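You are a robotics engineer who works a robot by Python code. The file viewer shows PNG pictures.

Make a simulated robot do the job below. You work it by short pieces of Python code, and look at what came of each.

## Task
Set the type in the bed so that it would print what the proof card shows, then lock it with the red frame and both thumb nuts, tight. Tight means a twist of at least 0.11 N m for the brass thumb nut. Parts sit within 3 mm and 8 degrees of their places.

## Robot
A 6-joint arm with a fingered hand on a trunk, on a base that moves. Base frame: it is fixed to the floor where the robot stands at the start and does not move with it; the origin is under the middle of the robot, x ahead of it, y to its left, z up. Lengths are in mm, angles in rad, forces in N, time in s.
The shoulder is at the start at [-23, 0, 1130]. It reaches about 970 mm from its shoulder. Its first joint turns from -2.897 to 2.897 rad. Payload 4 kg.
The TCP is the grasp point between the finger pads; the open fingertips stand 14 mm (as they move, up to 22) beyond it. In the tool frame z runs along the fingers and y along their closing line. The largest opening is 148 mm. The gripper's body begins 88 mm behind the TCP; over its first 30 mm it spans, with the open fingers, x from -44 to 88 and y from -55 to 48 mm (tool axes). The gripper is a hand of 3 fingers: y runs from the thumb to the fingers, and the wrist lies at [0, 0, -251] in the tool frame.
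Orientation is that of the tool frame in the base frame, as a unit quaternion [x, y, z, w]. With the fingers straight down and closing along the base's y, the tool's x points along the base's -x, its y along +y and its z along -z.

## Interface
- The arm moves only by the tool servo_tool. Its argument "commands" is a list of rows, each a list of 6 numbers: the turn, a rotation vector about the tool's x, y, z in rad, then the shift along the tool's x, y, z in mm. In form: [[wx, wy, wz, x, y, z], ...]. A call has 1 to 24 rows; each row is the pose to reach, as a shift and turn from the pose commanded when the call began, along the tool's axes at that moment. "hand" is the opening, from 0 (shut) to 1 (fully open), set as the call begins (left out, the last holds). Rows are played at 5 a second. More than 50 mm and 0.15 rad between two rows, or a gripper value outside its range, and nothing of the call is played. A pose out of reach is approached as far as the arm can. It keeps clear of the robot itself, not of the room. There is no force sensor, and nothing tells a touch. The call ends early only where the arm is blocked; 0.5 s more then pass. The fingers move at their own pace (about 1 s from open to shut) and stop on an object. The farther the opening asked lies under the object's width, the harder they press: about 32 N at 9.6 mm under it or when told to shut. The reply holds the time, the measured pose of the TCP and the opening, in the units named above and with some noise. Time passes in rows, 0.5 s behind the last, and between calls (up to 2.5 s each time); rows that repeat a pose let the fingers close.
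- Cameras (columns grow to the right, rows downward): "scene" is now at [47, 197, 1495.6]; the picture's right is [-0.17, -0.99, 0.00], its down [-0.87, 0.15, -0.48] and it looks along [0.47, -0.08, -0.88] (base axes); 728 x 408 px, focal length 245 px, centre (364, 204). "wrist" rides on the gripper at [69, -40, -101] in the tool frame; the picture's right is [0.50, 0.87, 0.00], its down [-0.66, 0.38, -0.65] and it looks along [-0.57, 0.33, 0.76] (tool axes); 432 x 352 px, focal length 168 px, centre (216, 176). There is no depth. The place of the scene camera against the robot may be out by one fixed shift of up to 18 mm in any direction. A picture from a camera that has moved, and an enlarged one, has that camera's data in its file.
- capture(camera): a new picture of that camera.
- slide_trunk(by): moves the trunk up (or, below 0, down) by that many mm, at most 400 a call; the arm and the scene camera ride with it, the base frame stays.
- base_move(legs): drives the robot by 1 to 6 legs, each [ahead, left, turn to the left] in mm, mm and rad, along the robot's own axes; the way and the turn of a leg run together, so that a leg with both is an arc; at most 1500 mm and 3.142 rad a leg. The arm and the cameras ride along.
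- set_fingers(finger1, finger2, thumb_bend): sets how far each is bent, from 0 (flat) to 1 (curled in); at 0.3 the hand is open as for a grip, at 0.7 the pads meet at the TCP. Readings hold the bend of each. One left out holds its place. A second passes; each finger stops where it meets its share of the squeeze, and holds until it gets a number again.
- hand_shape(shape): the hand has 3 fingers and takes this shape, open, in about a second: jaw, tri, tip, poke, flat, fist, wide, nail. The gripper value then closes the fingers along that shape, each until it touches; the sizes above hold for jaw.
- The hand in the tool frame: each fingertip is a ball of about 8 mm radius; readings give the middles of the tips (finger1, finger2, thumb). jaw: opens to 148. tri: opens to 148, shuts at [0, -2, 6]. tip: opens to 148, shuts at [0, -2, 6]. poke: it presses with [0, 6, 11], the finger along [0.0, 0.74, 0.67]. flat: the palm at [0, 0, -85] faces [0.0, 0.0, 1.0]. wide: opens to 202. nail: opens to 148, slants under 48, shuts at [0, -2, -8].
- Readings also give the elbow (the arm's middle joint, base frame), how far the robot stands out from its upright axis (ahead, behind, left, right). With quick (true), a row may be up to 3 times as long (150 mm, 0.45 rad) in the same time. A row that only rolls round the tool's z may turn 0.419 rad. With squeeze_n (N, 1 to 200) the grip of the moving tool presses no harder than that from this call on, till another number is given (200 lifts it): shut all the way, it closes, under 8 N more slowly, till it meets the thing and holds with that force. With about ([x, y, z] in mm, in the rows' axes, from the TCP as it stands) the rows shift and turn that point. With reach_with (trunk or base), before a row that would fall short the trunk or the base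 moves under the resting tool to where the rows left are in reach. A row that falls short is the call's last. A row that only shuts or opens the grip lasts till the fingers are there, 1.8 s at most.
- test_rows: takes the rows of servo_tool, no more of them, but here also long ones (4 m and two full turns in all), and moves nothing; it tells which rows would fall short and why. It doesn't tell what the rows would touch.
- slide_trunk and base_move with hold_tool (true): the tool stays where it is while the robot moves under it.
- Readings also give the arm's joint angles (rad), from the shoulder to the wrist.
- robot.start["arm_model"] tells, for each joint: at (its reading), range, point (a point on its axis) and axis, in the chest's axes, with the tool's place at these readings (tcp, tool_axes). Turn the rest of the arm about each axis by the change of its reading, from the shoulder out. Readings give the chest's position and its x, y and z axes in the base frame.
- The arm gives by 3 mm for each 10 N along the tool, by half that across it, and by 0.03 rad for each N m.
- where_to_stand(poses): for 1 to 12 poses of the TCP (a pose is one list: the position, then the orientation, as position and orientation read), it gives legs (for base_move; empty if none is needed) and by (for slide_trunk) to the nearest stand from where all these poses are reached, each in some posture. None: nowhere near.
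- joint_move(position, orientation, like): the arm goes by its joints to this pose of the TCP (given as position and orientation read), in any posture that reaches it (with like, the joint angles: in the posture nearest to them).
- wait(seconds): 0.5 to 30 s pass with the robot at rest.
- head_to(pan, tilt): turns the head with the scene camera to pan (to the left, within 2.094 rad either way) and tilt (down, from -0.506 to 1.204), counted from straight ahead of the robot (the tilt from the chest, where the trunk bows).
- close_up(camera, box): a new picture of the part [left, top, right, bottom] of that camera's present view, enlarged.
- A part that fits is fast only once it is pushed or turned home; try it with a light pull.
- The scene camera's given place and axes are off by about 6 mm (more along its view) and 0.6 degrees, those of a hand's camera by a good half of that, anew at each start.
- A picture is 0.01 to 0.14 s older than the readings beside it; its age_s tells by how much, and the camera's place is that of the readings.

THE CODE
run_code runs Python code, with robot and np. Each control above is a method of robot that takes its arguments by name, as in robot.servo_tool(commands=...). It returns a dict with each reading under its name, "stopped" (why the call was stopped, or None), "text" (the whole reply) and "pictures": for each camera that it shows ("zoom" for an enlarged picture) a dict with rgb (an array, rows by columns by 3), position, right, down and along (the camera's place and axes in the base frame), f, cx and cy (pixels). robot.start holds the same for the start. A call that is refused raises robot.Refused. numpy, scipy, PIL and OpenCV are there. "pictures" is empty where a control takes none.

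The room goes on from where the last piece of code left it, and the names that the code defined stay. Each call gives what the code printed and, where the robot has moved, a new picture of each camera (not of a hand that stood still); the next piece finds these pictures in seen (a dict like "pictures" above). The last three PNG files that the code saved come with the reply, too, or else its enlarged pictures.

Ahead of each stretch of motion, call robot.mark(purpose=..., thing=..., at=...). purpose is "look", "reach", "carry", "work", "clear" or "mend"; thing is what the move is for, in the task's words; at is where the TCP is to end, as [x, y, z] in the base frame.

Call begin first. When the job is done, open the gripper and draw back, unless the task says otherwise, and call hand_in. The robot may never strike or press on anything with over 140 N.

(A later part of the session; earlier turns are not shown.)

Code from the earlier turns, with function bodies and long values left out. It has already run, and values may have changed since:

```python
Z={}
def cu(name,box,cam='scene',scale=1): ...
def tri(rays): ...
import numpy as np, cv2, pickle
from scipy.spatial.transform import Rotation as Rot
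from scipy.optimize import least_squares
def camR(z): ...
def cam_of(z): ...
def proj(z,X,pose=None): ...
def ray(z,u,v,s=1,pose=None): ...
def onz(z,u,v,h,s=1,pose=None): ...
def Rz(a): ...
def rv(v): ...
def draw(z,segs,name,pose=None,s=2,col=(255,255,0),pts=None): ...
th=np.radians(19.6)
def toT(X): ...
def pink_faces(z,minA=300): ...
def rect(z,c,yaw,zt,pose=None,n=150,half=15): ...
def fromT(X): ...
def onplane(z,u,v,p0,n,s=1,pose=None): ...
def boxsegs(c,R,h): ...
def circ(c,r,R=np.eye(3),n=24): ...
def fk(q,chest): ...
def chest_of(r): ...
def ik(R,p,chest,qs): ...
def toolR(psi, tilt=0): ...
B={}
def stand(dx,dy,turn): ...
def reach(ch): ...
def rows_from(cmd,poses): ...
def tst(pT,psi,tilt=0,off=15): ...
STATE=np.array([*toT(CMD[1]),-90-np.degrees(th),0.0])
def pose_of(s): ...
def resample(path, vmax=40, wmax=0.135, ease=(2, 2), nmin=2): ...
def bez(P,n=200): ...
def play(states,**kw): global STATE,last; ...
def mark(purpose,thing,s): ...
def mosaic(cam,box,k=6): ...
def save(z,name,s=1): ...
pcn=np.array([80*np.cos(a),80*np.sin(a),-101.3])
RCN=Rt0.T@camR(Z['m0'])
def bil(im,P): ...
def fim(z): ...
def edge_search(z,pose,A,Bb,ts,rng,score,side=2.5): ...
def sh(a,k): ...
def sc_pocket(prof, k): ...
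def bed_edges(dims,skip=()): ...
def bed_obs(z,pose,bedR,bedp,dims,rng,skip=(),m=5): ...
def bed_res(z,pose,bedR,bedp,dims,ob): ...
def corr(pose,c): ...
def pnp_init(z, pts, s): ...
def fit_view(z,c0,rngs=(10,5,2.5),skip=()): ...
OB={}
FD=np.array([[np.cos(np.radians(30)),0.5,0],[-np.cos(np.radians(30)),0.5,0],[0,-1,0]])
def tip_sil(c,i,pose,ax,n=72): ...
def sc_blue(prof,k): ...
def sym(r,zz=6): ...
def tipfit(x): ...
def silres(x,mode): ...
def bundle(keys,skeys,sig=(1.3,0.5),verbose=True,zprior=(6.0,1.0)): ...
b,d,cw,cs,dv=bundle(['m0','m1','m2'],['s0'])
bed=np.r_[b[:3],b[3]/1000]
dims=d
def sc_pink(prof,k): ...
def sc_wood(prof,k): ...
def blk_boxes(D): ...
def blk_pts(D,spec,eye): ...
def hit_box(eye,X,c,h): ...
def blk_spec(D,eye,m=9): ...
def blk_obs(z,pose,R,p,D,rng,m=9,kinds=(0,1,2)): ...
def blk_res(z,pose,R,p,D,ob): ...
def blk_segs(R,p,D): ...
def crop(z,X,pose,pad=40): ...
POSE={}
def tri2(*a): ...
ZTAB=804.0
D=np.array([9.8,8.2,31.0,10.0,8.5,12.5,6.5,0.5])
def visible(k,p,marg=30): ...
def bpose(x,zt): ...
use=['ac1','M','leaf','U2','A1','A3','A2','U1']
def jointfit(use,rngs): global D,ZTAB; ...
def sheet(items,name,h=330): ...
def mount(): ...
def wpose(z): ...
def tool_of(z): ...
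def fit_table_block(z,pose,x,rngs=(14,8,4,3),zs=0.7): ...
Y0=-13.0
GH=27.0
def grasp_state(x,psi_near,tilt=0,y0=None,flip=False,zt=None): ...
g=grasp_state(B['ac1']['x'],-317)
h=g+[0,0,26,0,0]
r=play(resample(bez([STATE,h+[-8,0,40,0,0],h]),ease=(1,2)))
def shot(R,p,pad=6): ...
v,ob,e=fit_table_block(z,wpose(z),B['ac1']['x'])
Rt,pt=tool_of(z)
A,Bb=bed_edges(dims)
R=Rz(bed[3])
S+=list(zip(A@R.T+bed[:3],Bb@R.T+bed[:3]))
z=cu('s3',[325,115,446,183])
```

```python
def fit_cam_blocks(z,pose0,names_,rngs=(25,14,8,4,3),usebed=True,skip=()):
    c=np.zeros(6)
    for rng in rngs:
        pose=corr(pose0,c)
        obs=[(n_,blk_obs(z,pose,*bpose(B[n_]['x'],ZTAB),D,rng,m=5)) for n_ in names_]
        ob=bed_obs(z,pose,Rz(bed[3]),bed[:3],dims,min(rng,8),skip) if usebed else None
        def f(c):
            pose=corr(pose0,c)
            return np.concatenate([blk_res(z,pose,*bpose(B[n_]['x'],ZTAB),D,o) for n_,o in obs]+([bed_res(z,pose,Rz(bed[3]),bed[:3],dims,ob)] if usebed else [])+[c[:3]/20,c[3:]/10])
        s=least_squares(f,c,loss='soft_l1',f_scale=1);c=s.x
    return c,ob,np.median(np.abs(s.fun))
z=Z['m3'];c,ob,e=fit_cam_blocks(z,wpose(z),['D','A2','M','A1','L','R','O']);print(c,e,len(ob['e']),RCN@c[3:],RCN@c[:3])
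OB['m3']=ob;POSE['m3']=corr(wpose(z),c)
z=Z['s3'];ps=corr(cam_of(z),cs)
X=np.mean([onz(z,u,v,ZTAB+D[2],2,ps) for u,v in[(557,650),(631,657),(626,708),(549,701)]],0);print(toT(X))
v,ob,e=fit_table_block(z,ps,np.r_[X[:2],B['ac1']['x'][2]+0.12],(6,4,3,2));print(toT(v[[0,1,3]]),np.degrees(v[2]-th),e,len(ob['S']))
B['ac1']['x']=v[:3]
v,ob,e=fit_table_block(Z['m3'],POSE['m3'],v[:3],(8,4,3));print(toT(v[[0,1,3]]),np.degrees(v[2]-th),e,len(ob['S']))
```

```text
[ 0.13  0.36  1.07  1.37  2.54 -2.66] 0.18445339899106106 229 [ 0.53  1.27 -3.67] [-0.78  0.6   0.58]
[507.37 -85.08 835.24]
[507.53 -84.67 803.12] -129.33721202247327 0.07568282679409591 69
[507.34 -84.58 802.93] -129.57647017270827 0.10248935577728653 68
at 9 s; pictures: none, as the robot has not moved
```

```python
np.set_printoptions(precision=4)
for k in['m2','ft2','ft3','h1','m3']: print(k,Z[k]['position'],Z[k]['along'],Z[k]['right'],Z[k]['age_s'])
np.set_printoptions(precision=2)
z=Z['ft3']
def fit_bed_cam(z,pose0,rngs=(10,5,2.5),skip=(),prior=(3,1.5)):
    c=np.zeros(6)
    for rng in rngs:
        ob=bed_obs(z,corr(pose0,c),Rz(bed[3]),bed[:3],dims,rng,skip)
        s=least_squares(lambda c:np.r_[bed_res(z,corr(pose0,c),Rz(bed[3]),bed[:3],dims,ob)/0.3,c[:3]/prior[0],c[3:]/prior[1]],c,loss='soft_l1');c=s.x
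    return c,ob,np.median(np.abs(s.fun))*0.3
for k in['ft2','ft3']: print(k,fit_bed_cam(Z[k],POSE['m2'],prior=(0.3,1))[::2])
# vision-only poses against reported and commanded
for k in['m0','m1','m2','m3']:
    Rv,pv=POSE[k];Rm,pm=mount();Rt=Rv@Rm.T;pt=pv-Rt@pm
    Rr,pr=tool_of(Z[k]);Rc,pc=pose_of(Z[k]['state'])
    print(k,'vis-rep',toT(pt-pr),toT(Rot.from_matrix(Rt@Rr.T).as_rotvec()*1000),' vis-cmd',toT(pt-pc),toT(Rot.from_matrix(Rt@Rc.T).as_rotvec()*1000))
b,d,cw2,cs2,dv2=bundle(['m0','m1','m2','m3'],['s0'],sig=(1.3,0.8));print(RCN@cw2[3:])
```

```text
m2 [ 518.3   96.5 1031.7] [-0.2273 -0.6143 -0.7556] [ 0.9367 -0.3502  0.0029] 0.04
ft2 [ 518.3   96.5 1031.7] [-0.2273 -0.6143 -0.7556] [ 0.9367 -0.3502  0.0029] 0.04
ft3 [ 517.6   96.1 1031.4] [-0.2241 -0.6141 -0.7567] [ 0.9379 -0.3469  0.0038] 0.037
h1 [636.4  71.1 961.6] [-0.6539 -0.0443 -0.7553] [ 0.0677 -0.9977 -0.0002] 0.013
m3 [636.4  71.1 961.6] [-0.6539 -0.0443 -0.7553] [ 0.0677 -0.9977 -0.0002] 0.013
ft2 (array([ 0.05, -0.02, -0.01, -0.  , -0.01,  0.03]), np.float64(0.06924102068054848))
ft3 (array([ 0.33,  0.93, -0.5 , -0.01,  0.37,  0.21]), np.float64(0.07517558792013183))
m0 vis-rep [-0.16  0.2  -0.1 ] [0.77 1.43 0.12]  vis-cmd [ 0.01  1.31 -0.2 ] [0.77 1.43 0.12]
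m1 vis-rep [-0.14 -0.36  0.16] [-0.69  0.28 -1.28]  vis-cmd [-1.14  1.83 -0.15] [ 2.2   0.33 -1.95]
m2 vis-rep [ 0.04  0.04 -0.06] [-0.17  0.93  1.21]  vis-cmd [-0.62  0.62  0.38] [-2.66 -1.15 -0.21]
m3 vis-rep [-0.54 -1.36  3.65] [-0.97  0.14 -0.57]  vis-cmd [-2.18 -1.09  2.04] [-0.79  1.13  1.06]
bed [429.02  24.59 820.66 334.11] +- [0.66 0.56 1.41 4.12]
dims [39.9  22.54 13.19  9.21] +- [0.14 0.08 0.04 0.03]
cw [-1.48 -3.09 -9.3  -0.75 -1.26  6.87] +- [0.77 2.77 3.19 0.81 0.86 0.89]
cs [  4.88  -1.2   -0.78  -6.7   12.6  -11.15] +- [0.84 2.21 3.62 2.27 1.42 2.3 ]
dv [[ 1.37  0.57  0.26 -0.08 -0.27 -0.15]
 [-0.32 -1.41  0.37  0.06 -0.15  0.57]
 [-0.6   0.09 -1.61 -0.09 -1.15  0.44]
 [-0.31  0.6   0.73  0.11  1.27 -1.54]] +- 
[-3.45  1.12  6.01]
at 9 s; pictures: none, as the robot has not moved
```

```python
def bundle2(keys,verbose=True,zprior=(6.5,1.0)):
    # POSE[k] are vision poses in the present model; find similarity, mount and command offset
    Rb=Rz(bed[3])
    def f(x):
        sc=1+x[4]/1000;Rn=Rz(bed[3]+x[3]/1000);Rm,pm=corr((RCN,pcn),x[5:11]);out=[]
        for k in keys:
            Rv,pv=POSE[k];Rv=Rn@Rb.T@Rv;pv=bed[:3]+x[:3]+sc*Rn@Rb.T@(pv-bed[:3])
            Rt=Rv@Rm.T;pt=pv-Rt@pm;Rr,pr=tool_of(Z[k]);Rc,pc=pose_of(Z[k]['state'])
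            out+=[(pt-pr)/0.9,Rot.from_matrix(Rt@Rr.T).as_rotvec()*1000/2,(pt-pc-x[11:14])/0.9,(Rot.from_matrix(Rt@Rc.T).as_rotvec()*1000-x[14:17])/2]
        out+=[(RCN@x[8:11]-[-4.1,1.5,zprior[0]])/[1,1,zprior[1]],x[5:8]/20,x[11:14]/1.0,x[14:17]/1.5]
        return np.concatenate(out)
    s=least_squares(f,np.r_[np.zeros(5),cw,np.zeros(6)],loss='soft_l1',f_scale=2)
    if verbose: print(s.x,'\n+-',np.sqrt(np.diag(np.linalg.inv(s.jac.T@s.jac))),'\nmount shift',RCN@s.x[8:11],'rms',np.std(s.fun))
    return s.x
def apply_bundle(x):
    global bed,dims,D,ZTAB,cw,OFF,OFFR
    sc=1+x[4]/1000;dR=Rz(x[3]/1000);o=bed[:3].copy()
    T=lambda p:o+x[:3]+sc*dR@(np.array(p)-o)
    for k in POSE: POSE[k]=(dR@POSE[k][0],T(POSE[k][1]))
    for b in B.values():
        if 'x' in b: b['x']=np.r_[T([*b['x'][:2],ZTAB])[:2],b['x'][2]+x[3]/1000]
    ZTAB=T([0,0,ZTAB])[2];bed=np.r_[T(o),bed[3]+x[3]/1000];dims=dims*sc;D=D*sc;cw=x[5:11].copy();OFF=x[11:14].copy();OFFR=x[14:17].copy()
POSE['s3']=POSE['s0']
x=bundle2(['m0','m1','m2','m3']);apply_bundle(x);print(dims,D,ZTAB,toT(bed[:3]),np.degrees(bed[3]-th))
def tool_from_cam(pose):
    Rm,pm=mount();Rt=pose[0]@Rm.T;return Rt,pose[1]-Rt@pm
Rt,pt=tool_from_cam(POSE['m3']);print(toT(pt),STATE)
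z=Z['s3'];ps=POSE['s3'];psT=(Rt.T@ps[0],Rt.T@(ps[1]-pt));S=[]
for i,t in enumerate(sym([8.3,8.3,38.5])):
    X,_=tip_sil(t,i,psT,[10,8.2,8.2]);S+=list(zip(X,np.roll(X,1,0)))
zc,_=crop(z,np.array(S).reshape(-1,3),psT,60);draw(zc,S,'s3',psT,s=5)
Z['ft4']=z=mosaic('wrist',[130,115,270,205]);S=[]
for i,t in enumerate(sym([8.3,8.3,38.5])):
    X,_=tip_sil(t,i,mount(),[10,8.2,8.2]);S+=list(zip(X,np.roll(X,1,0)))
draw(z,S,'ft4',mount())
```

```text
[ 0.24  1.24 -3.26 -2.06  8.48 -1.08 -3.6  -7.95 -0.5  -1.95  6.91 -0.78  0.51 -0.18 -0.26  0.43 -0.05] 
+- [0.58 0.55 1.35 3.68 2.92 0.74 2.5  2.9  0.74 0.82 0.87 0.56 0.56 0.58 0.87 0.87 1.05] 
mount shift [-2.89  1.09  6.5 ] rms 0.5797948991576937
[39.99 22.59 13.22  9.23] [10.26  8.76 32.52 10.42  8.9  12.88  7.88  0.5 ] 799.5610689334584 [ 412.67 -120.6   819.64] -0.530094669302211
[ 546.69 -124.81  862.44] [ 547.91 -125.1   861.99 -315.79    0.  ]
at 9 s; pictures: s3.png, ft4.png
```

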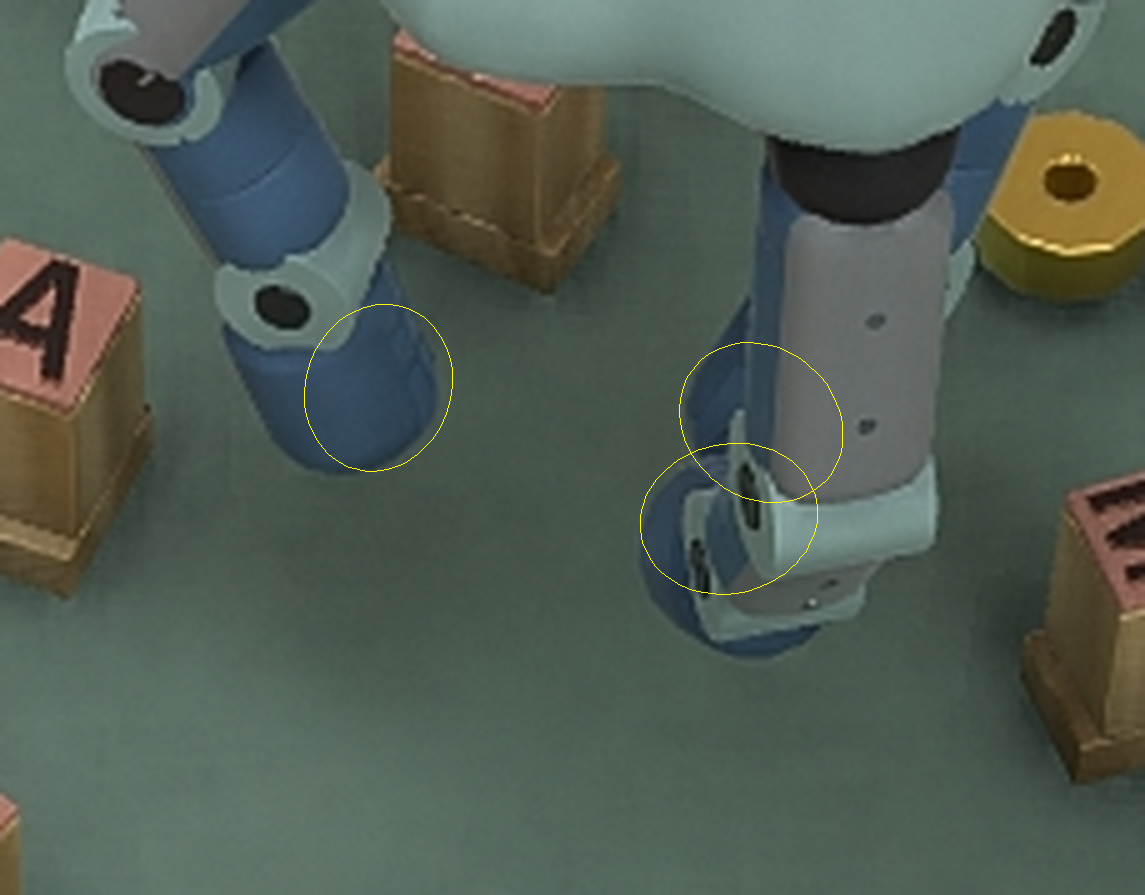

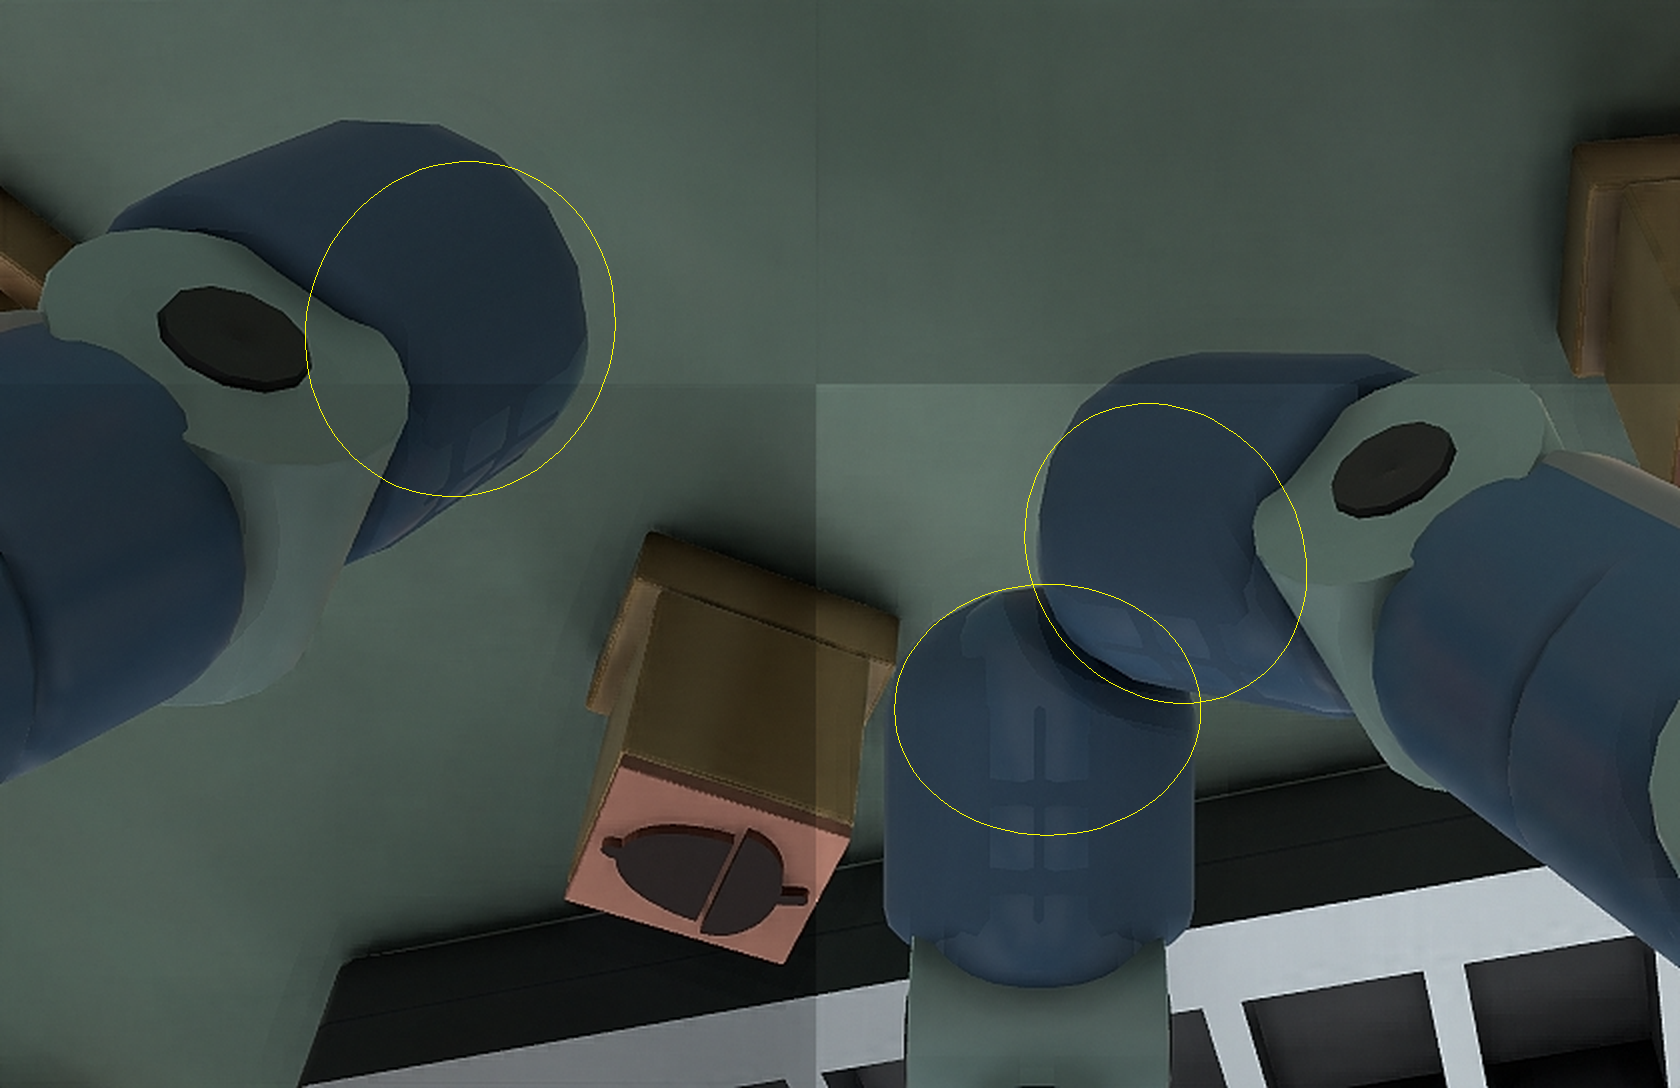

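```python
def cs_from(pose,z):
    R,p=cam_of(z);return np.r_[Rot.from_matrix(R.T@pose[0]).as_rotvec()*1000,R.T@(pose[1]-p)]
cs=cs_from(POSE['s0'],Z['s0']);print(cs)
for k in['g3','g4']: POSE[k]=POSE['s0']
P=[tri2(('a4',776,367,2),('g5',1105,706,3)),tri2(('a4',608,448,2),('g5',1266,729,3)),tri2(('a5',416,265,2),('g5',1281,335,3)),tri2(('a5',464,358,2),('g5',1244,213,3))]
for p in P: print(toT(p[0]),p[1][0])
PT=np.array([toT(p[0]) for p in P]);k_=np.polyfit(PT[:,2],PT[:,0],1);print(k_)
n=fromT([1,0,-k_[0]]);p0=fromT([np.polyval(k_,900),150,900])
CARD=[toT(onplane(Z[nm],u,v,p0,n,2,POSE[nm])) for nm,u,v in [('a5',265,619),('a5',1270,70),('a4',27,531),('a2',176,314)]];print(np.array(CARD))
for nm,u,v in [('g3',232,530),('g3',575,358),('g4',1242,193),('g4',15,812)]: print('skirt',toT(onz(Z[nm],u,v,0,2,POSE[nm])))
print('table far corner',toT(onz(Z['a1'],1044,91,ZTAB,2,POSE['a1'])),toT(onz(Z['a3'],0,345,ZTAB,2,POSE['a3'])))
print('frame hole',toT(tri2(('a3',916,550,2),('w3',901,665,3))[0]),'corner',toT(tri2(('a3',864,360,2),('w3',724,794,3))[0]))
print('nuts',[toT(tri2(*a)[0]) for a in[(('a1',1036,444,2),('w2',353,472,3)),(('a1',841,264,2),('w2',304,763,3))]])
print('studs',[toT(tri2(*a)[0]) for a in[(('a2',315,527,2),('w3',748,346,3),('m2',400,273,1)),(('a2',857,262,2),('w1',430,709,3))]])
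print('E',toT(tri2(('w3',895,494,3),('m3',503,912,1))[0]))
print('stand',toT(tri2(('w3',842,312,3),('m3',622,880,1))[0]),toT(onz(Z['m2'],303,43,802,1,POSE['m2'])),toT(onz(Z['m2'],147,375,802,1,POSE['m2'])))
print('bed corners',[toT(onz(Z['a2'],u,v,bed[2],2,POSE['a2'])) for u,v in[(758,112),(1027,451),(392,775)]])
```

```text
[  4.86  -0.52   0.33  -7.81  12.92 -11.91]
[384.63 138.94 942.82] 0.15482615649306944
[384.66 177.17 942.95] 0.1818762488349602
[340.08 215.21 865.59] 0.6640088789032921
[324.73 215.47 840.82] 0.24933242082989396
[   0.58 -165.83]
[[304.19 281.09 804.99]
 [304.88  12.34 806.17]
 [405.31 281.38 978.17]
 [405.32  11.53 978.18]]
skirt [ 741.81 -862.23    0.  ]
skirt [  740.83 -1139.27     0.  ]
skirt [738.98 468.8    0.  ]
skirt [ 740.1  1067.09    0.  ]
table far corner [ 733.51 -301.06  799.56] [733.51 285.42 799.56]
frame hole [525.14  86.47 821.39] corner [589.95  72.3  820.84]
nuts [array([ 594.  , -207.9 ,  811.42]), array([ 687.76, -193.85,  812.  ])]
studs [array([413.56, -34.73, 835.25]), array([ 412.13, -206.49,  835.62])]
E [454.48  31.58 831.36]
stand [423.48  12.16 801.72] [423.41  11.4  802.  ] [307.65  11.82 802.  ]
bed corners [array([ 476.79, -222.01,  819.64]), array([ 346.76, -219.58,  819.64]), array([348.65, -19.83, 819.64])]
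at 9 s; pictures: none, as the robot has not moved
```

```python
lib=r'''
def hand_spheres(rr):
    S=[]
    for i,r in enumerate(rr):
        sl=np.interp(r,[8,23,38,82],[45,42,33,0] if i<2 else [35,30,22,0]);sl=np.radians(sl)
        dip=r+24*np.sin(sl);dz=6-24*np.cos(sl);pip=np.interp(r,[8,23,38,82],[46,54,59,68])
        for k,(a,zz,rad) in enumerate([(r+0.7,6,9.3),((r+dip)/2+0.7,(6+dz)/2,10),(dip,dz,11),((dip+pip)/2,(dz-45)/2,10.5),(pip,-45,13),((pip+37)/2,-66,12),(37,-86,12)]):
            S.append((*(FD[i]*a+[0,0,zz]),rad,k if k<2 else 2))
    for a in np.radians(np.arange(30,390,60)): S.append((28*np.cos(a),28*np.sin(a),-100,21,2))
    S+=[(0,0,-122,41,2),(0,0,-160,36,2),(0,0,-195,46,2),(0,0,-251,55,2)]
    c=pcn-RCN[:,2]*10+[-2,1,3];S+=[(*c,17,2),(80,-46,-124,6,2),(66,-38,-130,6,2),(50,-29,-133,6,2),(55,-32,-110,8,2)]
    return np.array(S,float)
def boxd(P,c,R,h):
    q=np.abs((P-c)@R)-h;return np.linalg.norm(np.maximum(q,0),axis=1)+np.minimum(q.max(1),0)
def pocket(r,c): return bed[:3]+Rz(bed[3])@[dims[0]*(r-1),dims[1]*(c-2.5),0]
def world(skip=()):
    W=[];RT=Rz(th)
    Rc=RT@rv([0,np.radians(30.1),0])
    W.append(('card',fromT([356,146.5,891.5]),Rc,np.array([2.5,135,101])))
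    W.append(('cardback',fromT([392,146.5,860]),RT,np.array([14,60,60])))
    W.append(('wall',fromT([855,0,1000]),RT,np.array([100,2000,1000])))
    W.append(('table',fromT([490,0,ZTAB-20]),RT,np.array([250,310,20])))
    W.append(('bed',bed[:3]-[0,0,10],Rz(bed[3]),np.array([64.5,100.5,10])))
    for s_ in(-1,1): W.append(('stud%d'%s_,bed[:3]+Rz(bed[3])@[0,s_*86,8],np.eye(3),np.array([3,3,8])))
    if 'frame' not in skip: W.append(('frame',np.r_[FRAME[:2],FRAME[2]-10],Rz(FRAME[3]),np.array([64.5,100,10])))
    for n_,b in B.items():
        if n_ in skip: continue
        zt=b.get('z',ZTAB);R=Rz(b['x'][2])
        W.append((n_,np.r_[b['x'][:2],zt+16.7],R,np.array([D[3],D[4],16.7])));W.append((n_,np.r_[b['x'][:2],zt+4],R,np.array([D[5],D[4],4])))
    for n_,p in NUT.items():
        if n_ not in skip: W.append((n_,p-[0,0,6],np.eye(3),np.array([11,11,6])))
    return [w for w in W if w[0] not in skip]
def clearance(states,rr=(8.3,8.3,38.5),skip=(),held=None,top=3,extra=None):
    H=hand_spheres(rr)
    if held is not None:
        Rb,pb=held;H=np.vstack([H]+[[*(pb+Rb@[a*(D[5]-2),b*(D[4]-2),2]),2.2,3] for a in(-1,0,1) for b in(-1,0,1)]+[[*(pb+Rb@[0,0,h]),11,3] for h in(12,22)])
    if extra is not None: H=np.vstack([H,extra])
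    P=np.concatenate([H[:,:3]@R.T+p for R,p in map(pose_of,states)]);rad=np.tile(H[:,3],len(states));out={}
    for n_,c,R,h in world(skip):
        d=boxd(P,c,R,h)-rad;i=d.argmin()
        if d[i]<out.get(n_,(1e9,))[0]: out[n_]=(round(float(d[i]),1),int(i//len(H)),int(i%len(H)))
    return sorted([(v[0],k,v[1],v[2]) for k,v in out.items()])[:top]
'''
open('lib4.py','w').write(lib);exec(lib)
B['E']['x']=np.r_[fromT([454.5,31.6,0])[:2],0.5]
FRAME=np.r_[fromT([525.3,172.3,821.1]),bed[3]]
NUT={'nutA':fromT([594,-207.9,811.6]),'nutB':fromT([687.8,-193.9,811.6])}
Y0=-15.5
def cmd_of(s): return s-np.r_[toT(OFF),0,0]
g=cmd_of(grasp_state(B['ac1']['x'],-317));h=cmd_of(grasp_state(B['ac1']['x'],-317,y0=-17.5))+[0,0,25,0,0];print(g,h)
rows=resample(bez([STATE,(STATE+h)/2+[0,0,6,0,0],h]))
print(clearance(rows),clearance([g],skip=('ac1',)))
mark('reach','acorn type',g)
r=play(rows)
z=shot(*bpose(B['ac1']['x'],ZTAB),pad=12);Z['h2']=z
v,ob,e=fit_table_block(z,wpose(z),B['ac1']['x'],zs=1.5);print(v,B['ac1']['x'],e,len(ob['S']),ob['tot'])
Rt,pt=tool_of(z);print('tool err',toT(pt)-STATE[:3],Rot.from_matrix(pose_of(STATE)[0].T@Rt).as_rotvec()*1000)
print('block in tool',Rt.T@(np.r_[v[:2],v[3]+GH]-pt),np.degrees(Rot.from_matrix(Rt.T@Rz(v[2])).as_euler('zyx')))
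draw(z,blk_segs(*bpose(v,v[3]),D),'h',wpose(z),pts=ob['f'])
```

```text
[ 499.78  -96.17  832.74 -309.46    0.  ] [ 498.51  -97.71  857.74 -309.46    0.  ]
[(12.5, 'ac1', 3, 14), (25.1, 'bed', 3, 7), (35.9, 'U1', 2, 14)] [(5.9, 'bed', 0, 7), (17.9, 'table', 0, 0), (26.3, 'U1', 0, 16)]
[500.7   93.27  -1.91 799.13] [507.56  92.14  -1.92] 0.17249735149814555 57 66
tool err [-1.6   0.46  0.1 ] [-0.04  3.75 -2.55]
block in tool [ -6.3  -17.11  31.69] [ -89.63    0.22 -180.  ]
at 11 s; pictures: scene, wrist, h.png
```

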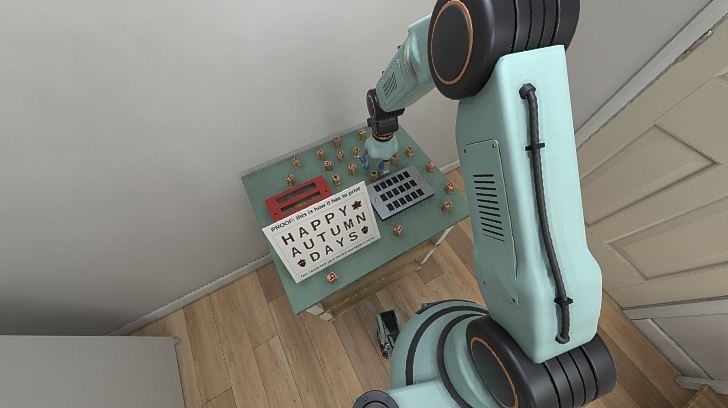

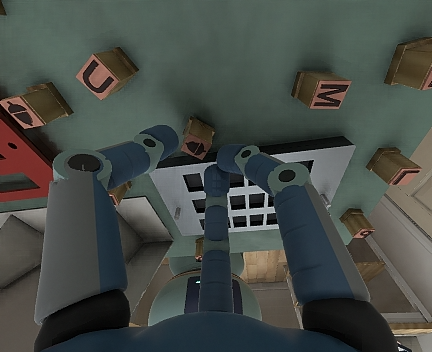

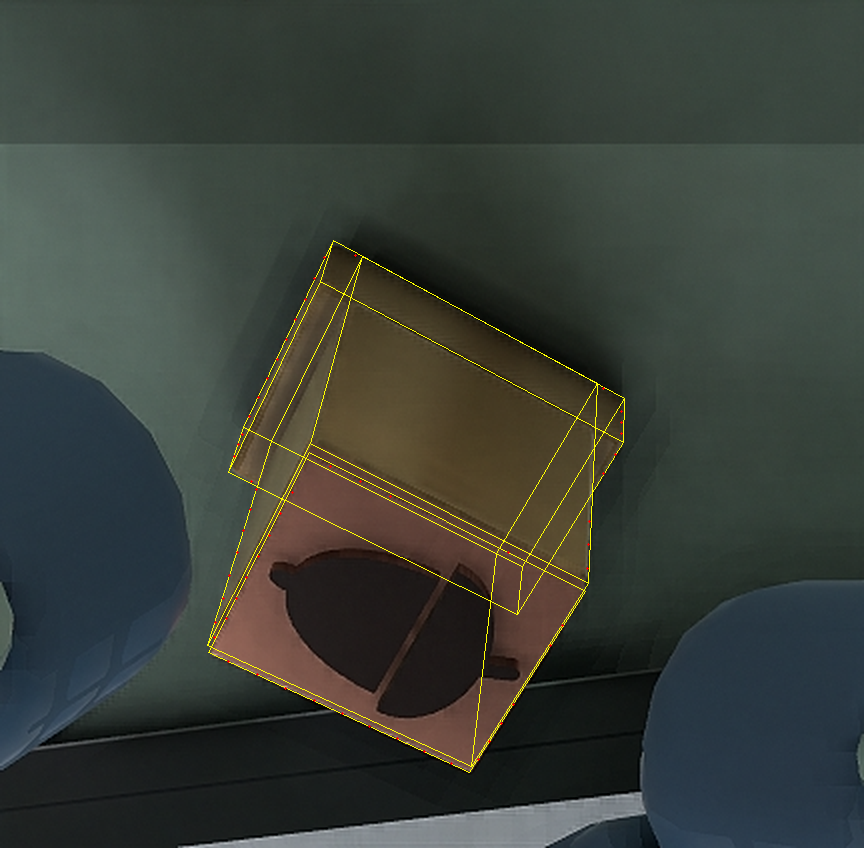

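```python
z=cu('s4',[325,130,446,198]);ps=corr(cam_of(z),cs);print(z['position'],z['along'])
v2,ob,e=fit_table_block(z,ps,B['ac1']['x'],(14,8,4,3,2),zs=0.1);print(v2,e,len(ob['S']))
S=sum([blk_segs(*bpose(B[n_]['x'],ZTAB),D) for n_ in B if n_ in('ac1','M','U1','A2','A1')],[])
A,Bb=bed_edges(dims);R=Rz(bed[3]);S+=list(zip(A@R.T+bed[:3],Bb@R.T+bed[:3]))
draw(z,S,'s4',ps)
Z['m4']=z=mosaic('wrist',[0,30,432,240],k=4)
c,ob,e=fit_cam_blocks(z,wpose(z),['U1','M','L','ac2','A1']);print(c,e,len(ob['e']),RCN@c[3:],RCN@c[:3]);POSE['m4']=corr(wpose(z),c)
print(fit_table_block(Z['h2'],POSE['m4'],v[:3])[::2])
```

```text
s4 6.00 times; it has an f, cx and cy of its own 1472.5 235.0 444.0
[  46.9  197.  1495.6] [ 0.47 -0.08 -0.88]
[501.32  93.61  -1.91 799.57] 0.17596383515224498 57
[ 0.89 -0.6   1.35 -0.04 -0.08 -0.88] 0.18316484705085273 172 [ 0.53 -0.36 -0.62] [0.07 0.98 1.42]
(array([501.45,  93.5 ,  -1.91, 799.69]), np.float64(0.15563403535358358))
at 11 s; pictures: s4.png
```

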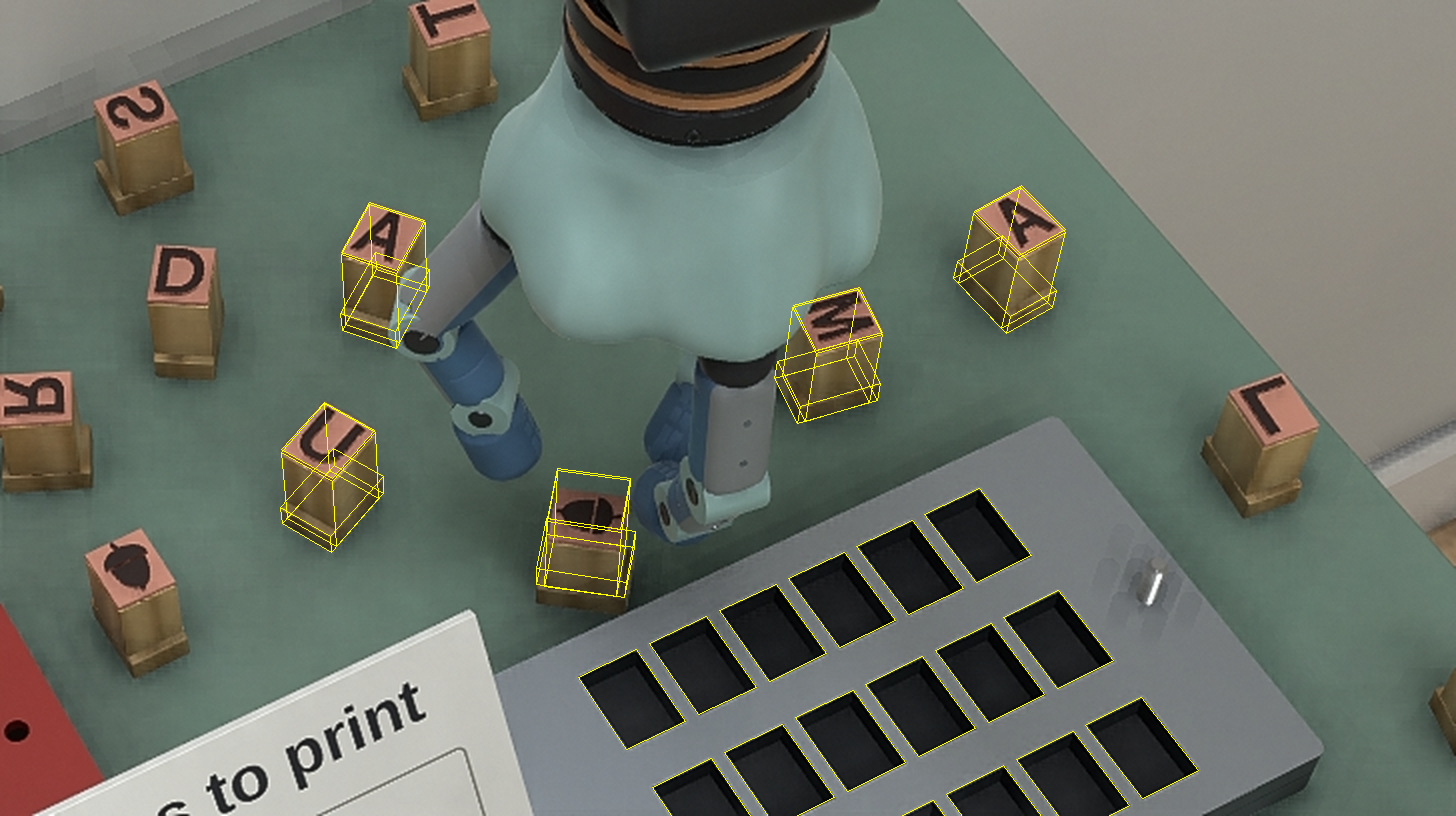

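```python
B['ac1']['x']=np.array([501.4,93.52,v[2]])
def state_of(R,p):
    y=R[:,1];psi=np.degrees(np.arctan2(-y[1],-y[0])-th);psi+=360*np.round((STATE[3]-psi)/360)
    return np.r_[toT(p),psi,np.degrees(np.arcsin(R[2,0]))]
act=state_of(*tool_from_cam(POSE['m4']));err=act-STATE;err[4]=0;print(err)
g=grasp_state(B['ac1']['x'],STATE[3],y0=-16.0)-err;g1=grasp_state(B['ac1']['x'],STATE[3],y0=-17.5)-err
rows=resample(bez([STATE,g1+[0,0,24,0,0],g1+[0,0,12,0,0],g1+[0,0,3,0,0],g1,g]),vmax=8,ease=(1,2))
print(rows,clearance(rows+err,top=4))
mark('reach','acorn type',g)
r=play(rows)
z=shot(*bpose(B['ac1']['x'],ZTAB),pad=30);Z['h3']=z
v,ob,e=fit_table_block(z,wpose(z),B['ac1']['x'],zs=1.5);print(v,B['ac1']['x'],e,len(ob['S']),ob['tot'])
Rt,pt=tool_of(z);print('tool err',toT(pt)-STATE[:3],Rot.from_matrix(pose_of(STATE)[0].T@Rt).as_rotvec()*1000)
print('block in tool',Rt.T@(np.r_[v[:2],v[3]+GH]-pt),np.degrees(Rot.from_matrix(Rt.T@Rz(v[2])).as_euler('zyx')))
save(z,'h',1.6)
cu('s5',[360,150,400,180],scale=1.5)
```

```text
[-0.87  0.45  0.65  0.06  0.  ]
[[ 496.49  -96.25  855.93 -309.27    0.  ]
 [ 494.61  -94.89  850.15 -309.1     0.  ]
 [ 493.91  -94.36  843.95 -309.04    0.  ]
 [ 493.71  -94.1   837.69 -309.01    0.  ]
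 [ 493.88  -93.81  833.52 -309.01    0.  ]
 [ 494.53  -92.99  831.91 -309.01    0.  ]] [(0.8, 'ac1', 5, 0), (0.8, 'bed', 5, 7), (17.7, 'table', 5, 0), (29.9, 'U1', 5, 16)]
[501.4   93.25  -1.91 798.62] [501.4   93.52  -1.91] 0.19652836805742477 47 67
tool err [-1.17  0.02 -0.45] [-1.68  1.53 -0.95]
block in tool [  0.03 -16.29   5.82] [ -90.02    0.09 -179.9 ]
s5 13.60 times; it has an f, cx and cy of its own 3337.6 146.4 734.4
at 12 s; pictures: scene, wrist, h.png, s5.png
```

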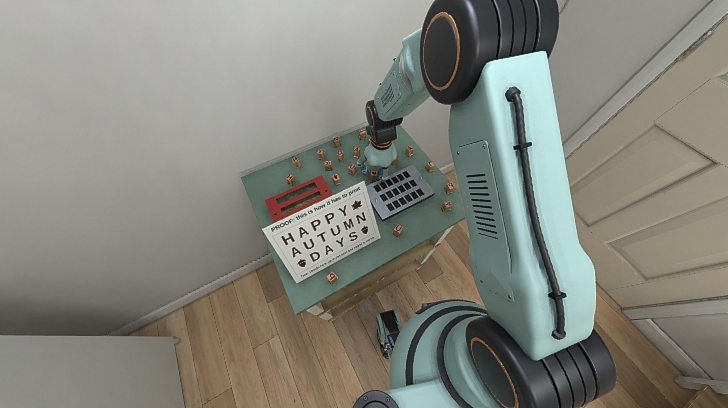

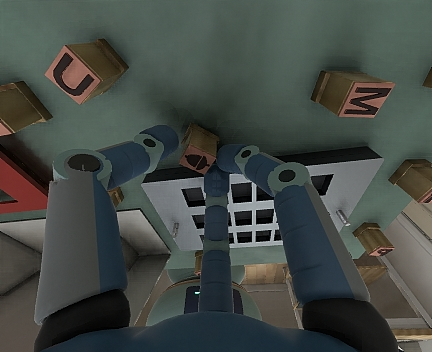

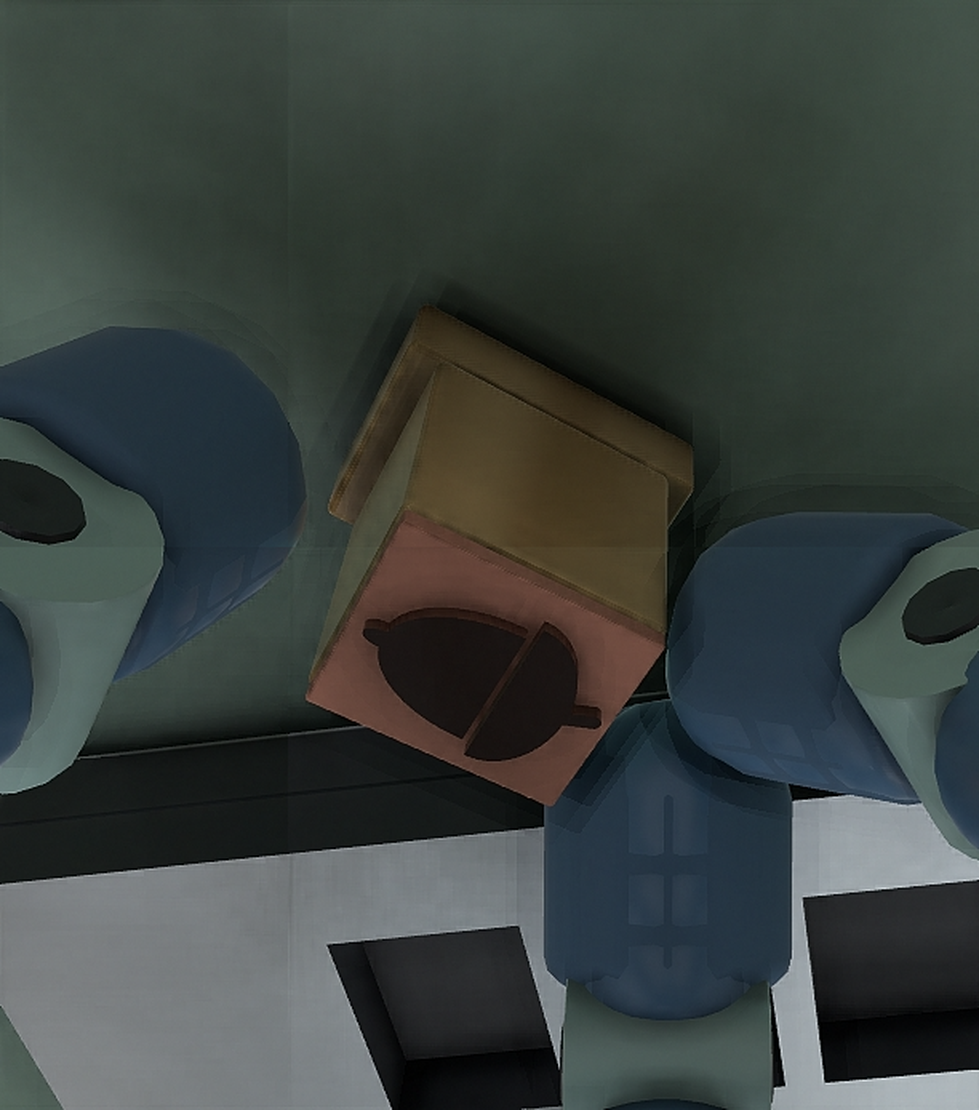

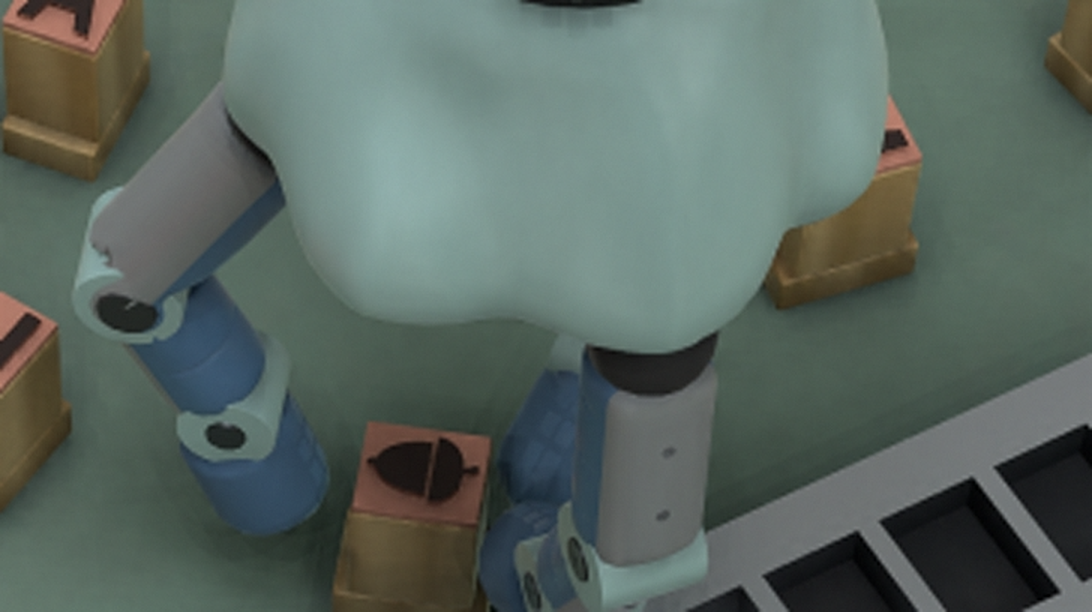

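```python
Rb,pb=bpose(B['ac1']['x'],ZTAB);ps=corr(cam_of(Z['s5']),cs)
for nm,u,v_,xx in[('f1',500,462,-8),('f2',480,555,7),('th',328,480,0),('corner',491,437,-8.76),('corner',366,423,-8.76)]:
    X=onplane(Z['s5'],u,v_,pb+Rb@[0,xx,0],Rb[:,1],1.5,ps);print(nm,Rb.T@(X-pb))
    X=onplane(Z['s5'],u,v_,pb+Rb@[0,-xx,0],Rb[:,1],1.5,ps);print('   ',Rb.T@(X-pb))
```

```text
f1 [13.19 -8.   49.11]
    [12.02  8.   27.08]
f2 [10.    7.    1.39]
    [11.09 -7.   21.44]
th [-15.41   0.    26.69]
    [-15.41   0.    26.69]
corner [11.5  -8.76 56.43]
    [10.15  8.76 32.55]
corner [-8.47 -8.76 55.63]
    [-10.56   8.76  31.72]
at 12 s; pictures: none, as the robot has not moved
```

```python
g2=STATE+np.r_[toT(pose_of(STATE)[0]@[0,-1.4,0]),0,0]
r=play([g2])
r=robot.set_fingers(thumb_bend=0.61);print(r['text'])
def fit_held(z,Rb,pb,rngs=(12,6,3,2.5),prior=(0.1,5)):
    # pose of the block in the tool frame, from the wrist picture
    pose=mount();c=np.zeros(6);ctr=np.array([0,0,20.])
    def P(c):
        R=Rb@rv(c[:3]);return R,pb+Rb@ctr+c[3:]-R@ctr
    for rng in rngs:
        ob=blk_obs(z,pose,*P(c),D,rng,m=13)
        s=least_squares(lambda c:np.r_[blk_res(z,pose,*P(c),D,ob)/0.3,c[:3]/prior[0],c[3:]/prior[1]],c,loss='soft_l1',x_scale=[.05]*3+[1]*3);c=s.x
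    sd=np.sqrt(np.diag(np.linalg.inv(s.jac.T@s.jac)))
    return P(c),ob,np.median(np.abs(s.fun))*0.3,sd
RB0=np.array([[0,1,0],[1,0,0],[0,0,-1.]])
def held_nom(tilt=0,y0=-14.6):
    R=rv([0,-np.radians(tilt),0])@RB0;return R,np.array([0,y0,6])-R@[0,0,GH]
def show_held(H,tilt=0):
    R,p=H;R0,p0=held_nom(tilt)
    return 'grip pt %s foot %s rot(deg; about length,width,up) %s'%(p+R@[0,0,GH],p-p0,np.degrees(Rot.from_matrix(R0.T@R).as_rotvec()))
def held_box(H,pad=8):
    z0=dict(f=168.08,cx=216,cy=176);q=proj(z0,np.array(blk_segs(*H,D)).reshape(-1,3),mount());return [*(q.min(0)-pad),*(q.max(0)+pad)]
z=mosaic('wrist',held_box(held_nom()));Z['h4']=z
H,ob,e,sd=fit_held(z,*held_nom());print(show_held(H),e,len(ob['S']),ob['tot'],np.degrees(sd[:3]),sd[3:])
draw(z,blk_segs(*H,D),'h',mount(),pts=ob['f'])
cu('s5',[360,150,400,180],scale=1.5)
```

```text
clock: 13.9
position: [497.2, 79.3, 832.4]
orientation: [0.986, -0.168, 0.001, 0.0]
finger_gap: 19.3
shape: fingers
bend: [0.69, 0.69, 0.6]
fingertips: [[6.7, 6.6, 7.3], [-6.2, 6.0, 4.9], [0.4, -26.3, 7.5]]
joint angles: [-0.152, 0.714, 0.0, 1.721, -0.037, 0.578, 2.089]
elbow: [279.4, 43.6, 1351.7]
trunk travel left (down, up): [-279.0, 37.0]
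robot x, y, heading: [1.8, -1.2, -0.0]
stands out: [603.0, 275.0, 344.0, 260.0]
chest position: [-53.1, 0.2, 1134.7]
chest axes: [[0.9919, 0.0, -0.1272], [0.0, 1.0, 0.0], [0.1272, 0.0, 0.9919]]
head pan, tilt: [-0.171, 1.075]
grip pt [ -0.28 -12.28   5.77] foot [-0.3   2.57 -0.23] rot(deg; about length,width,up) [-0.04 -0.54  1.07] 0.2821104599500817 38 92 [0.09 0.23 0.21] [0.07 0.08 0.11]
s5 13.60 times; it has an f, cx and cy of its own 3337.6 146.4 734.4
at 14 s; pictures: scene, wrist, h.png, s5.png
```

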